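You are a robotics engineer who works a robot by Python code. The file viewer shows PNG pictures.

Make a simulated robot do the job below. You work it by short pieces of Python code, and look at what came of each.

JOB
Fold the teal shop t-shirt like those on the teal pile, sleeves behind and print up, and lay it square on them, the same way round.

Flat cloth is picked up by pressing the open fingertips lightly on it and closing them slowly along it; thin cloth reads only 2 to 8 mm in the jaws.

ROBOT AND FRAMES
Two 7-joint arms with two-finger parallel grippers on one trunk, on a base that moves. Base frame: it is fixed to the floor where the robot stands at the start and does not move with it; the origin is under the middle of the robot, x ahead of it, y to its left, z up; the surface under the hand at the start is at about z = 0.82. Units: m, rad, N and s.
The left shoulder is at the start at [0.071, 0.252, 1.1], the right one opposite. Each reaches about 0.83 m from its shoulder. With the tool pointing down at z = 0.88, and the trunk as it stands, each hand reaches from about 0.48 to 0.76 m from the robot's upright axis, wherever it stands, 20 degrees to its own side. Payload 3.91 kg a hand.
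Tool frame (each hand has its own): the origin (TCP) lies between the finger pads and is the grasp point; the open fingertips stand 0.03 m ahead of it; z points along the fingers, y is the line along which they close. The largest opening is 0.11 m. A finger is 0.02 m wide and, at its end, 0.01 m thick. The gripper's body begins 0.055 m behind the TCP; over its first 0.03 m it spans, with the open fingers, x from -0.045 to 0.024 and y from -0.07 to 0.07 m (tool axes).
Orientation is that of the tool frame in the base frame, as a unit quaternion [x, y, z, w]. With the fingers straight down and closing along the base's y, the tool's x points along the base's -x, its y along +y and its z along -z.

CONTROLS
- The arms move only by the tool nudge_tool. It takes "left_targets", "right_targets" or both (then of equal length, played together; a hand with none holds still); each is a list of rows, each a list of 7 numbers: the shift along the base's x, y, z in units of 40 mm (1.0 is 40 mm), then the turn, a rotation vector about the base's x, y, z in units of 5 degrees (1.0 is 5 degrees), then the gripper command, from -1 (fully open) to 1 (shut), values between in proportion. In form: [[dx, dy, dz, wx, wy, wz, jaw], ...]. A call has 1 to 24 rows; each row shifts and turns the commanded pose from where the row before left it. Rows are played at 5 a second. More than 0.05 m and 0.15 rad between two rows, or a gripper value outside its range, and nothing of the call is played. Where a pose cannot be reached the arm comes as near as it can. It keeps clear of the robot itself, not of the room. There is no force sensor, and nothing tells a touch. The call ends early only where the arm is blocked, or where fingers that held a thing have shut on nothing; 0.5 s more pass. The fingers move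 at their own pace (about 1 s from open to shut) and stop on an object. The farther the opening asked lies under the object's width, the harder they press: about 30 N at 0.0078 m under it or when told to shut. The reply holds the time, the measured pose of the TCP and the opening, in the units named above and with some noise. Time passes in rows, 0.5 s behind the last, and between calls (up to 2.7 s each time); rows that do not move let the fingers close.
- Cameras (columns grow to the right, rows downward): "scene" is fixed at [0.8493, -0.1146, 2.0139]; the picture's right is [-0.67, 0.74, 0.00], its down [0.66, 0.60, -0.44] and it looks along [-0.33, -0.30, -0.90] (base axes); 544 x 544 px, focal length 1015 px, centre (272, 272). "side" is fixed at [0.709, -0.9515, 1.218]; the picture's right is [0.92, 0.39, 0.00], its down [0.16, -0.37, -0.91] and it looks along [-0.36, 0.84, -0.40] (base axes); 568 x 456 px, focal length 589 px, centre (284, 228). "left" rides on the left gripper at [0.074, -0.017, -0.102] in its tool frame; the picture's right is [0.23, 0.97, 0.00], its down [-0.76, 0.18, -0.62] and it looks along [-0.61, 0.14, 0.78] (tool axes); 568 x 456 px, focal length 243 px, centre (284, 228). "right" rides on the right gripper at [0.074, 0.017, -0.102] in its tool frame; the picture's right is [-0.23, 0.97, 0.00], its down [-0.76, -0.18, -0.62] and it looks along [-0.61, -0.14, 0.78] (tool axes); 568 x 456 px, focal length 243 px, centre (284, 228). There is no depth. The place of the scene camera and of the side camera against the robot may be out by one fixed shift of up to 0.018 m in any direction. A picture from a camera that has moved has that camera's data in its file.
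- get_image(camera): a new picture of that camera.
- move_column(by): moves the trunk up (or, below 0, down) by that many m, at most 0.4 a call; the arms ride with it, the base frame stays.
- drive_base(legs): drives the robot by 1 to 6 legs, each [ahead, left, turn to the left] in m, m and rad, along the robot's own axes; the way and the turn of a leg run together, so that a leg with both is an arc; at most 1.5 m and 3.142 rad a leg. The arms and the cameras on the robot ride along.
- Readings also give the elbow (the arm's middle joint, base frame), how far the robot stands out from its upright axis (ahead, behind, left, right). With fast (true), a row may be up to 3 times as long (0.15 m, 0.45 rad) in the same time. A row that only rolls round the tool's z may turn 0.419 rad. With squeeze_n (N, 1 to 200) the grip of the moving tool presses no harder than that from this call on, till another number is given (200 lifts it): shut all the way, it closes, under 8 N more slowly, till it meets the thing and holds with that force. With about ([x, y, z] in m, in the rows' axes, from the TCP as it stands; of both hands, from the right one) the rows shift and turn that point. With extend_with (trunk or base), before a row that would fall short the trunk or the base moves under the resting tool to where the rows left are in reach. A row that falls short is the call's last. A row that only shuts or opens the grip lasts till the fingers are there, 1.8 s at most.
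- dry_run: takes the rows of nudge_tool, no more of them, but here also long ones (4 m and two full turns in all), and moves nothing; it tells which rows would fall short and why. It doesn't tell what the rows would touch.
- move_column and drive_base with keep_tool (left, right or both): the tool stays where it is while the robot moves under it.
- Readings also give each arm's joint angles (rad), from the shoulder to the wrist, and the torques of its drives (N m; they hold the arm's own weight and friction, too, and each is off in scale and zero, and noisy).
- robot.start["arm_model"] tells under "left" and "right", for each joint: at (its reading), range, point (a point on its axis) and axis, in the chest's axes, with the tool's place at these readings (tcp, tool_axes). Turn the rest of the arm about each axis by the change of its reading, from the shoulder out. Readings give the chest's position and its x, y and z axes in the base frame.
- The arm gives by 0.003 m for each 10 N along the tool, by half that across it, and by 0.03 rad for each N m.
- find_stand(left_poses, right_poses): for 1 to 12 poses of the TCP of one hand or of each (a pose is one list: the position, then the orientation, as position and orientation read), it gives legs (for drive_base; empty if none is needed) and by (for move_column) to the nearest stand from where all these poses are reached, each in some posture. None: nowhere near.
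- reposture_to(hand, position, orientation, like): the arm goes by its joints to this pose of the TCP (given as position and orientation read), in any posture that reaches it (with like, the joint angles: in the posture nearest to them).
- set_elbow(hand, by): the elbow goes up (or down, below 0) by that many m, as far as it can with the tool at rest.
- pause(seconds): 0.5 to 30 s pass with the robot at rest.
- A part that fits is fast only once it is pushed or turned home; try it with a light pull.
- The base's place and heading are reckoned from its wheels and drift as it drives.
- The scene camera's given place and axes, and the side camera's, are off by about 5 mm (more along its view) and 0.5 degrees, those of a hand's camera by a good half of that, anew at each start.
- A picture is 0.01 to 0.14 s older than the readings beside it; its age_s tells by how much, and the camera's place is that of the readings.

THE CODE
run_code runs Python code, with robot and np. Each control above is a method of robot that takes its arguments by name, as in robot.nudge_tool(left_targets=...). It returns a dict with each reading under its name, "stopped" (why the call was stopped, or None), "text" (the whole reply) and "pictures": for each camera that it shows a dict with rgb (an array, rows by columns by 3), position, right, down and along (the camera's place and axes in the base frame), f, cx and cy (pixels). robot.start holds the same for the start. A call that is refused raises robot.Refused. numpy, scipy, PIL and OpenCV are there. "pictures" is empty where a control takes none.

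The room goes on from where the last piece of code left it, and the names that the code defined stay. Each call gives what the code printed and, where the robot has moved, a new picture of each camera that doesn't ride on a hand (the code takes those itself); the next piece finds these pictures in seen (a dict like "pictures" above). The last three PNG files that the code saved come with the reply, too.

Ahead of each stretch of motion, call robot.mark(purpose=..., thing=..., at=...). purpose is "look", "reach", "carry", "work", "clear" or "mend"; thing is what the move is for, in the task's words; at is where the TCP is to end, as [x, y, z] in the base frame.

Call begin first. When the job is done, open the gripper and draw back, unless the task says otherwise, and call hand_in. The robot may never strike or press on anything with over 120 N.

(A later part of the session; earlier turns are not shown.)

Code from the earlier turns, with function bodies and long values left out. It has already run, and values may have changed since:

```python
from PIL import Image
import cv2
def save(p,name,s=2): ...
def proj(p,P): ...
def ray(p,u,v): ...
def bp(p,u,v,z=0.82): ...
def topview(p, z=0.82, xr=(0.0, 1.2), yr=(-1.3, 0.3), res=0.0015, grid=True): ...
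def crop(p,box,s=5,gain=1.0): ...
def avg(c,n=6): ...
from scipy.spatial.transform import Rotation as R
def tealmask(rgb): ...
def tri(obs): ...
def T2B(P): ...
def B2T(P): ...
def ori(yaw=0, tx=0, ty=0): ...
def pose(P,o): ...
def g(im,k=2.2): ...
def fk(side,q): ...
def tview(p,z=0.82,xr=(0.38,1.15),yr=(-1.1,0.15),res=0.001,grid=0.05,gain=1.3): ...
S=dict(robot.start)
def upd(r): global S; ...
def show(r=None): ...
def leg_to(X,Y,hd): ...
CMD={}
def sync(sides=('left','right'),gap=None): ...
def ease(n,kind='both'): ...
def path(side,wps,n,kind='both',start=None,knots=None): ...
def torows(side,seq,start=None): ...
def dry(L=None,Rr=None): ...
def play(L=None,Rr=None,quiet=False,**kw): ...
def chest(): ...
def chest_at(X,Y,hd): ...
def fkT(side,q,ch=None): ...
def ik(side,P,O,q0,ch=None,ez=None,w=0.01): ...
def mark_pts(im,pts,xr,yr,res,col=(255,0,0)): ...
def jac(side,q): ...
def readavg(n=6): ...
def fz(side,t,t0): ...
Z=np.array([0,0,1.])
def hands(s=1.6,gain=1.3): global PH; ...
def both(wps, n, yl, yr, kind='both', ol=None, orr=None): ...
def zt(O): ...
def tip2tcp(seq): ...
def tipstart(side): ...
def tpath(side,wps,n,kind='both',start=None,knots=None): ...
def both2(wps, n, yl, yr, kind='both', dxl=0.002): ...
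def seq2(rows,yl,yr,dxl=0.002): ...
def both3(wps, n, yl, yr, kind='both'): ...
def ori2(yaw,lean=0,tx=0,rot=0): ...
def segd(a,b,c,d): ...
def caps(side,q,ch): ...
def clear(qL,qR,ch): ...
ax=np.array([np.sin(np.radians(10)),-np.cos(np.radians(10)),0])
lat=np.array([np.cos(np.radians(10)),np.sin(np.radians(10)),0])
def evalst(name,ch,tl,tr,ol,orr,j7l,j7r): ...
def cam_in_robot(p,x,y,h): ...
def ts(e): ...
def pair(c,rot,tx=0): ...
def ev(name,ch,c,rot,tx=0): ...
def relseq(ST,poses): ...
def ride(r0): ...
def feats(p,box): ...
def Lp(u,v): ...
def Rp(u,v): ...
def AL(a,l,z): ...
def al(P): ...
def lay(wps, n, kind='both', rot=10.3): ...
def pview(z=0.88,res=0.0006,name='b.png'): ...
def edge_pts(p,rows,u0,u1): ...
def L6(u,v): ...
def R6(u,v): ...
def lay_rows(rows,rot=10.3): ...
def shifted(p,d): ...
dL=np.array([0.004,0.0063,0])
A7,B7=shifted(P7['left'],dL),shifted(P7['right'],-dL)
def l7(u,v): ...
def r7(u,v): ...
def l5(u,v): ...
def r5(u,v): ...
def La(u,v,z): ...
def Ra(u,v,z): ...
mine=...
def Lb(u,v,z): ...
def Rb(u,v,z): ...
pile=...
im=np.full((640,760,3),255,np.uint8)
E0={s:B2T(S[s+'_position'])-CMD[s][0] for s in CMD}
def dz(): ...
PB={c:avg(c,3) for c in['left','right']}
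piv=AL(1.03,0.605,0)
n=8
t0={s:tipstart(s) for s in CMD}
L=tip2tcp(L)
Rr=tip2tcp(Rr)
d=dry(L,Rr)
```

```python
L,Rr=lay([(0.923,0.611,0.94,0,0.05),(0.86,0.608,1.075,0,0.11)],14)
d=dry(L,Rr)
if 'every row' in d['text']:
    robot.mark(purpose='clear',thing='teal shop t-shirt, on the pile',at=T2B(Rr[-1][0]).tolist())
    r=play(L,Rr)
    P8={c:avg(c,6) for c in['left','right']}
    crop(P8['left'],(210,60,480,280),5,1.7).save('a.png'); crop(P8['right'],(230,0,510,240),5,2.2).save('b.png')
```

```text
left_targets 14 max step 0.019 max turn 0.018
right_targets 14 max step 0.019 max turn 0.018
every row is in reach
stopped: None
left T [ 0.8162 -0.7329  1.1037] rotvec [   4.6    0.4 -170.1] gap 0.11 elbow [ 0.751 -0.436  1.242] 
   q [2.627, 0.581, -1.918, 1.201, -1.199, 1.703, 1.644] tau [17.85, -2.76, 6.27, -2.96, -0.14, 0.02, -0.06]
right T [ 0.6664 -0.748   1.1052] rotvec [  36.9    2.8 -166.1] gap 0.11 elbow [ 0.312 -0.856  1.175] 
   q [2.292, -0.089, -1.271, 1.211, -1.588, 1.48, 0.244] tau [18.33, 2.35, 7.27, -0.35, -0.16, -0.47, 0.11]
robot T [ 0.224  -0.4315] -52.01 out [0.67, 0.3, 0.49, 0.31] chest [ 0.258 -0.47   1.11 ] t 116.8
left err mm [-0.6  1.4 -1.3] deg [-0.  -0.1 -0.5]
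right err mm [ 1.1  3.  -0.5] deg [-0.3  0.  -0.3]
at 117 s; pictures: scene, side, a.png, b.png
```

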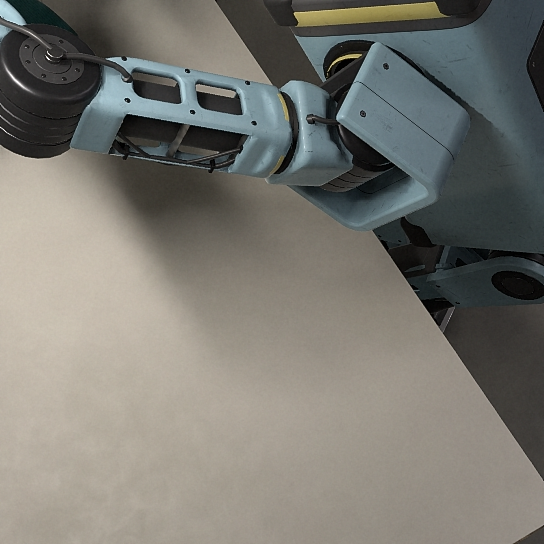

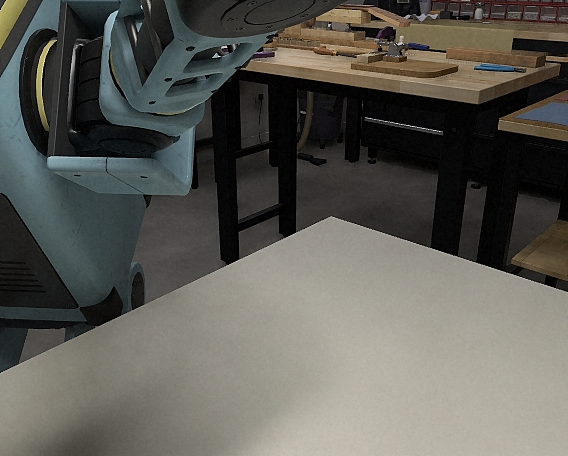

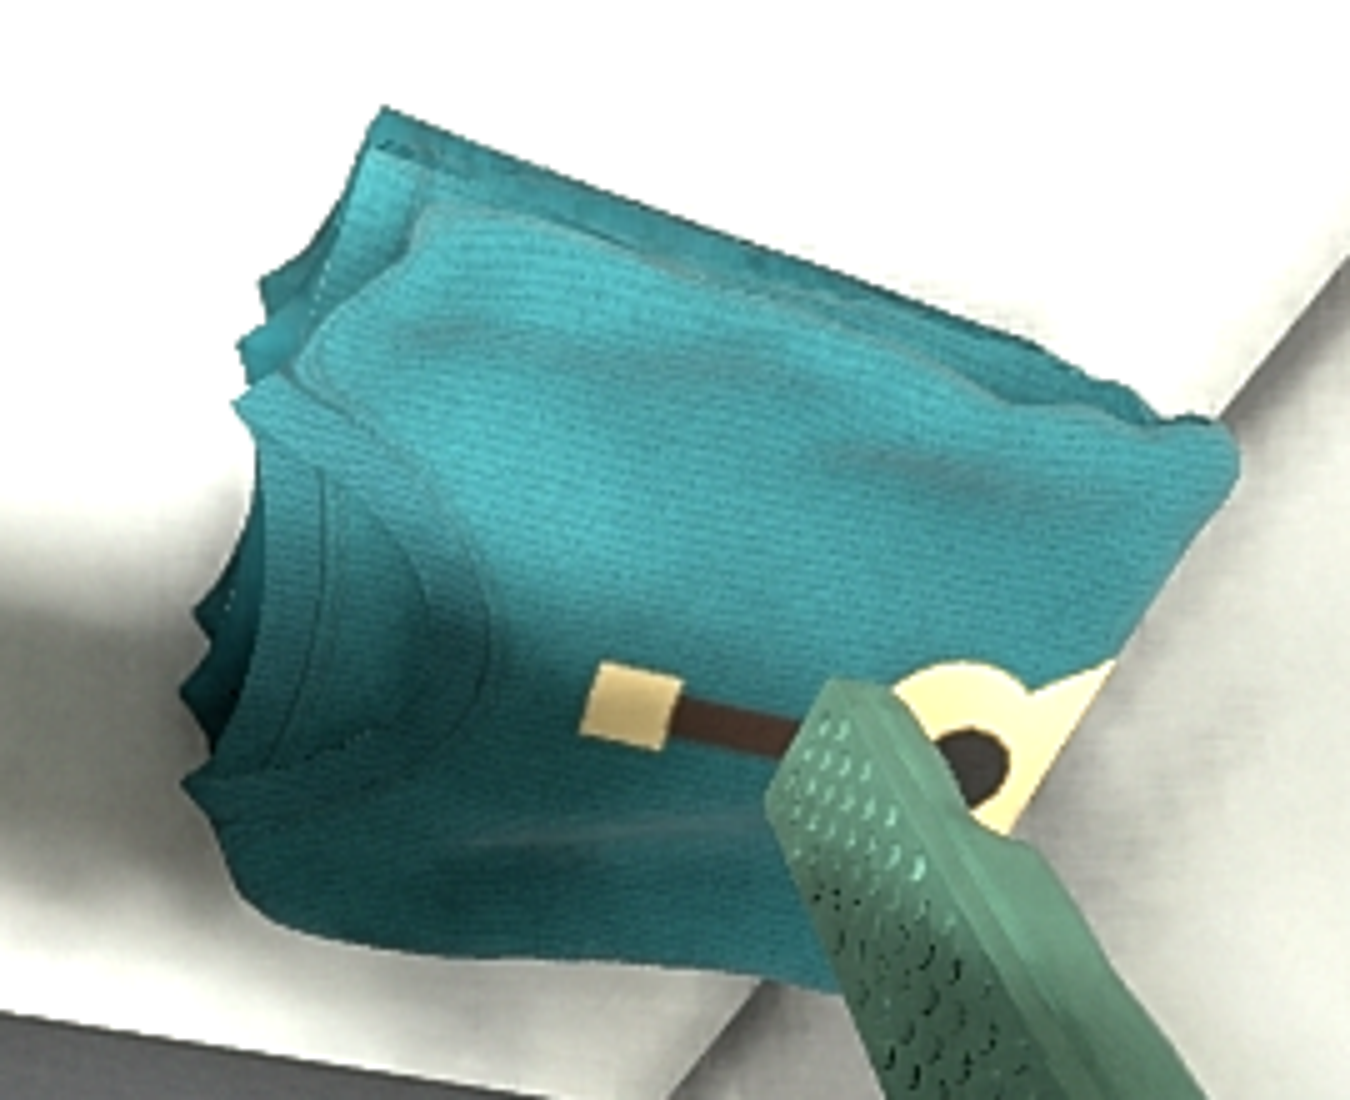

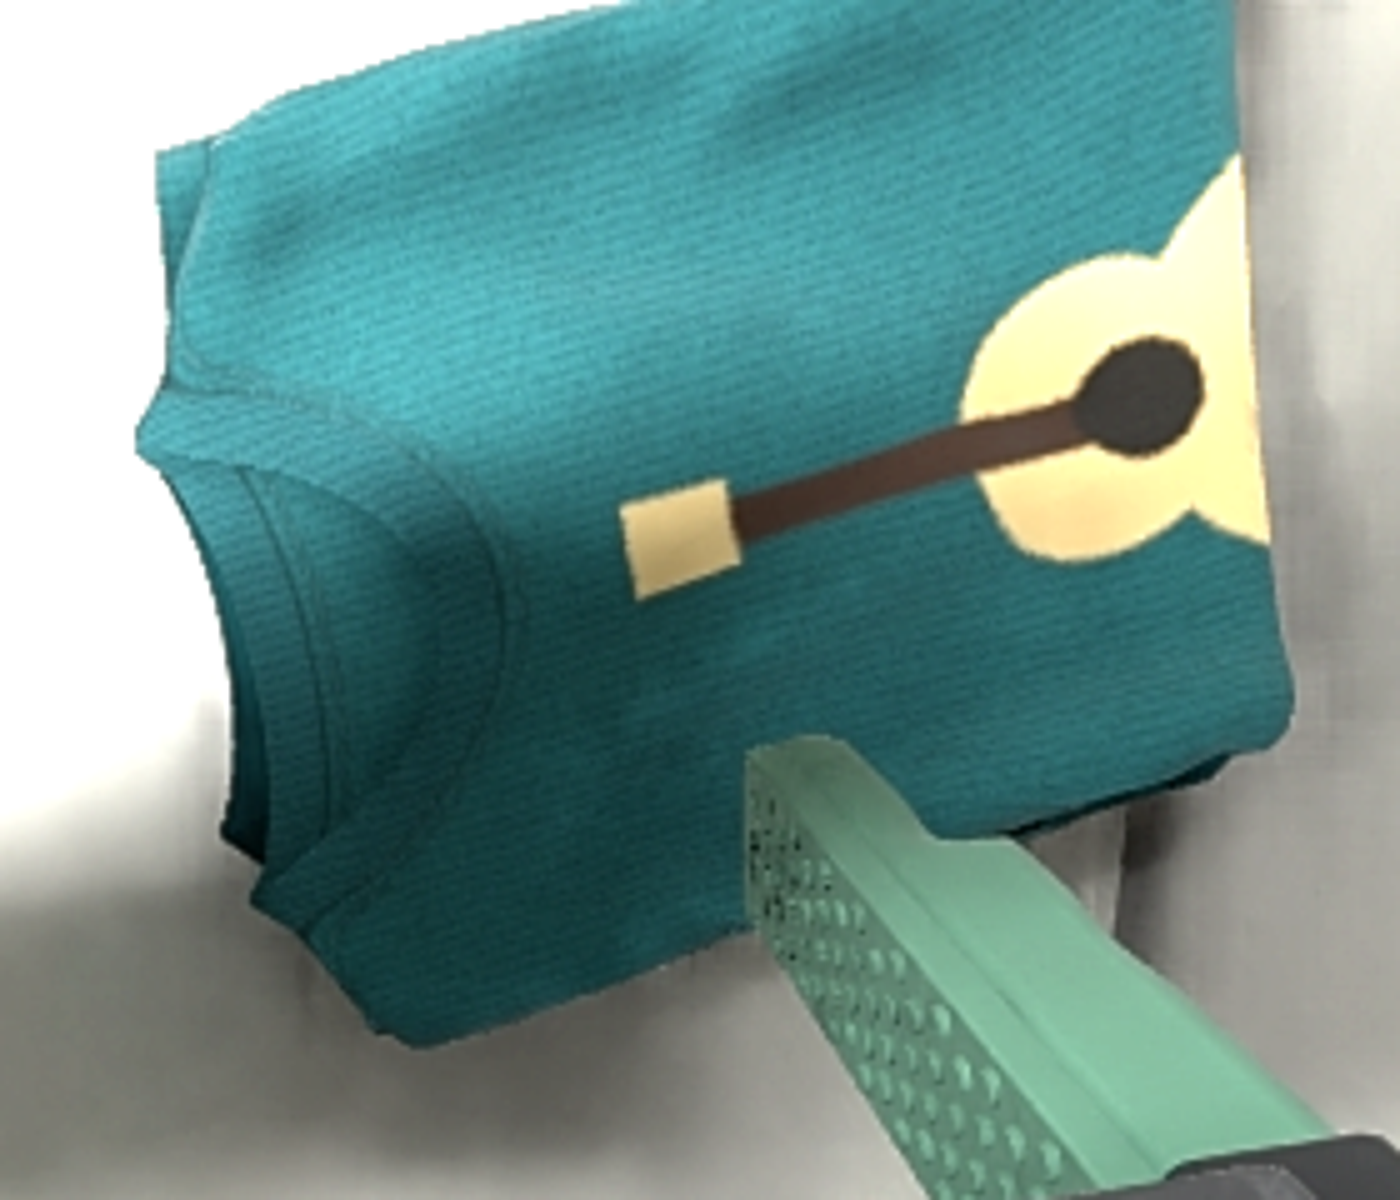

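```python
A8,B8=shifted(P8['left'],dL),shifted(P8['right'],-dL)
def l8(u,v): return (A8,210+u/5-.5,60+v/5-.5)
def r8(u,v): return (B8,230+u/5-.5,v/5-.5)
for n,o in [('head',[l8(632,707),r8(682,540)]),('hole',[l8(968,768),r8(1141,396)]),('far collar',[l8(232,404),r8(136,447)]),('near collar',[l8(181,783),r8(251,902)]),('far hem corner',[l8(368,148),r8(157,152)])]:
    x=tri(o); print(n,al(B2T(x[0])).round(4))
La=lambda u,v,z: al(B2T(bp(*l8(u,v),z)))[:2]
Ra=lambda u,v,z: al(B2T(bp(*r8(u,v),z)))[:2]
mine=[La(232,404,.888),La(340,205,.885),La(368,148,.885),La(700,265,.89),La(1000,350,.89),La(1232,440,.905),La(1115,655,.908),Ra(1270,545,.908),Ra(1293,710,.905),Ra(1268,748,.903),Ra(1100,810,.897),Ra(750,928,.895),Ra(600,995,.893),Ra(420,1048,.893),Ra(372,1030,.893),Ra(251,902,.892)]
for n,P in(('mine',mine),('pile',pile)):
    P=np.array(P); Q=(P*1000).astype(np.float32); m=cv2.moments(Q); print(n,'centroid',round(m['m10']/m['m00'],1),round(m['m01']/m['m00'],1),'rect',np.round(np.r_[cv2.minAreaRect(Q)[1],cv2.minAreaRect(Q)[2]],1),'range',P.min(0).round(3),P.max(0).round(3))
print('pile bottom corner now/before',La(384,105,.8306).round(4),Lb(455,101,.8306).round(4))
im=np.full((640,760,3),255,np.uint8)
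for P,c in((pile,(0,0,0)),(mine,(255,0,0))):
    cv2.polylines(im,[np.array([[(a_-0.78)*2000,(0.76-l_)*2000] for a_,l_ in P]).astype(np.int32)],True,c,2)
Image.fromarray(im).save('a.png')
```

```text
head [0.9568 0.5983 0.9029]
hole [1.0569 0.6042 0.9103]
far collar [0.8298 0.6534 0.8876]
near collar [0.8338 0.5352 0.8892]
far hem corner [0.8506 0.7173 0.8832]
mine centroid 955.6 606.5 rect [252.7 231.5   3.4] range [0.83  0.487] [1.089 0.718]
pile centroid 951.6 609.2 rect [241.4 204.5   0.8] range [0.831 0.506] [1.073 0.71 ]
pile bottom corner now/before [0.8552 0.7231] [0.8541 0.718 ]
at 117 s; pictures: a.png
```

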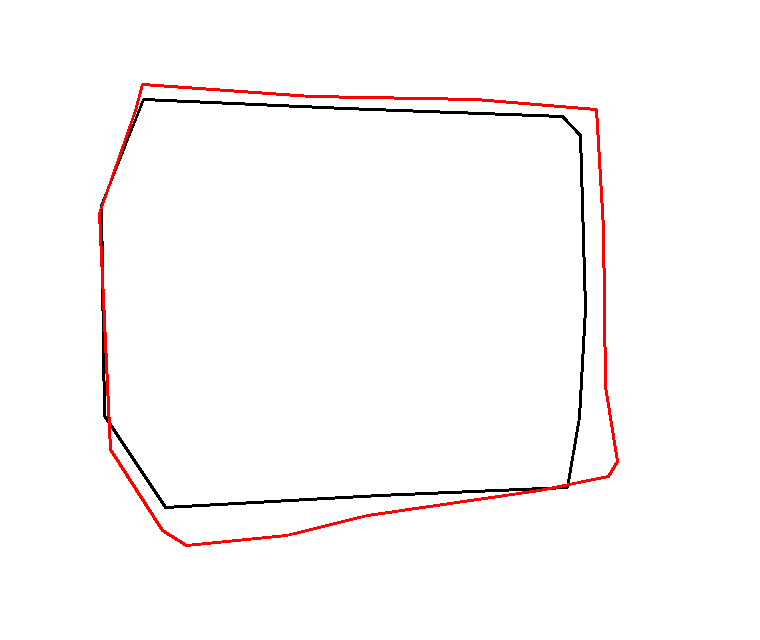

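Request:
hand_in()

```text
Handed in.
```

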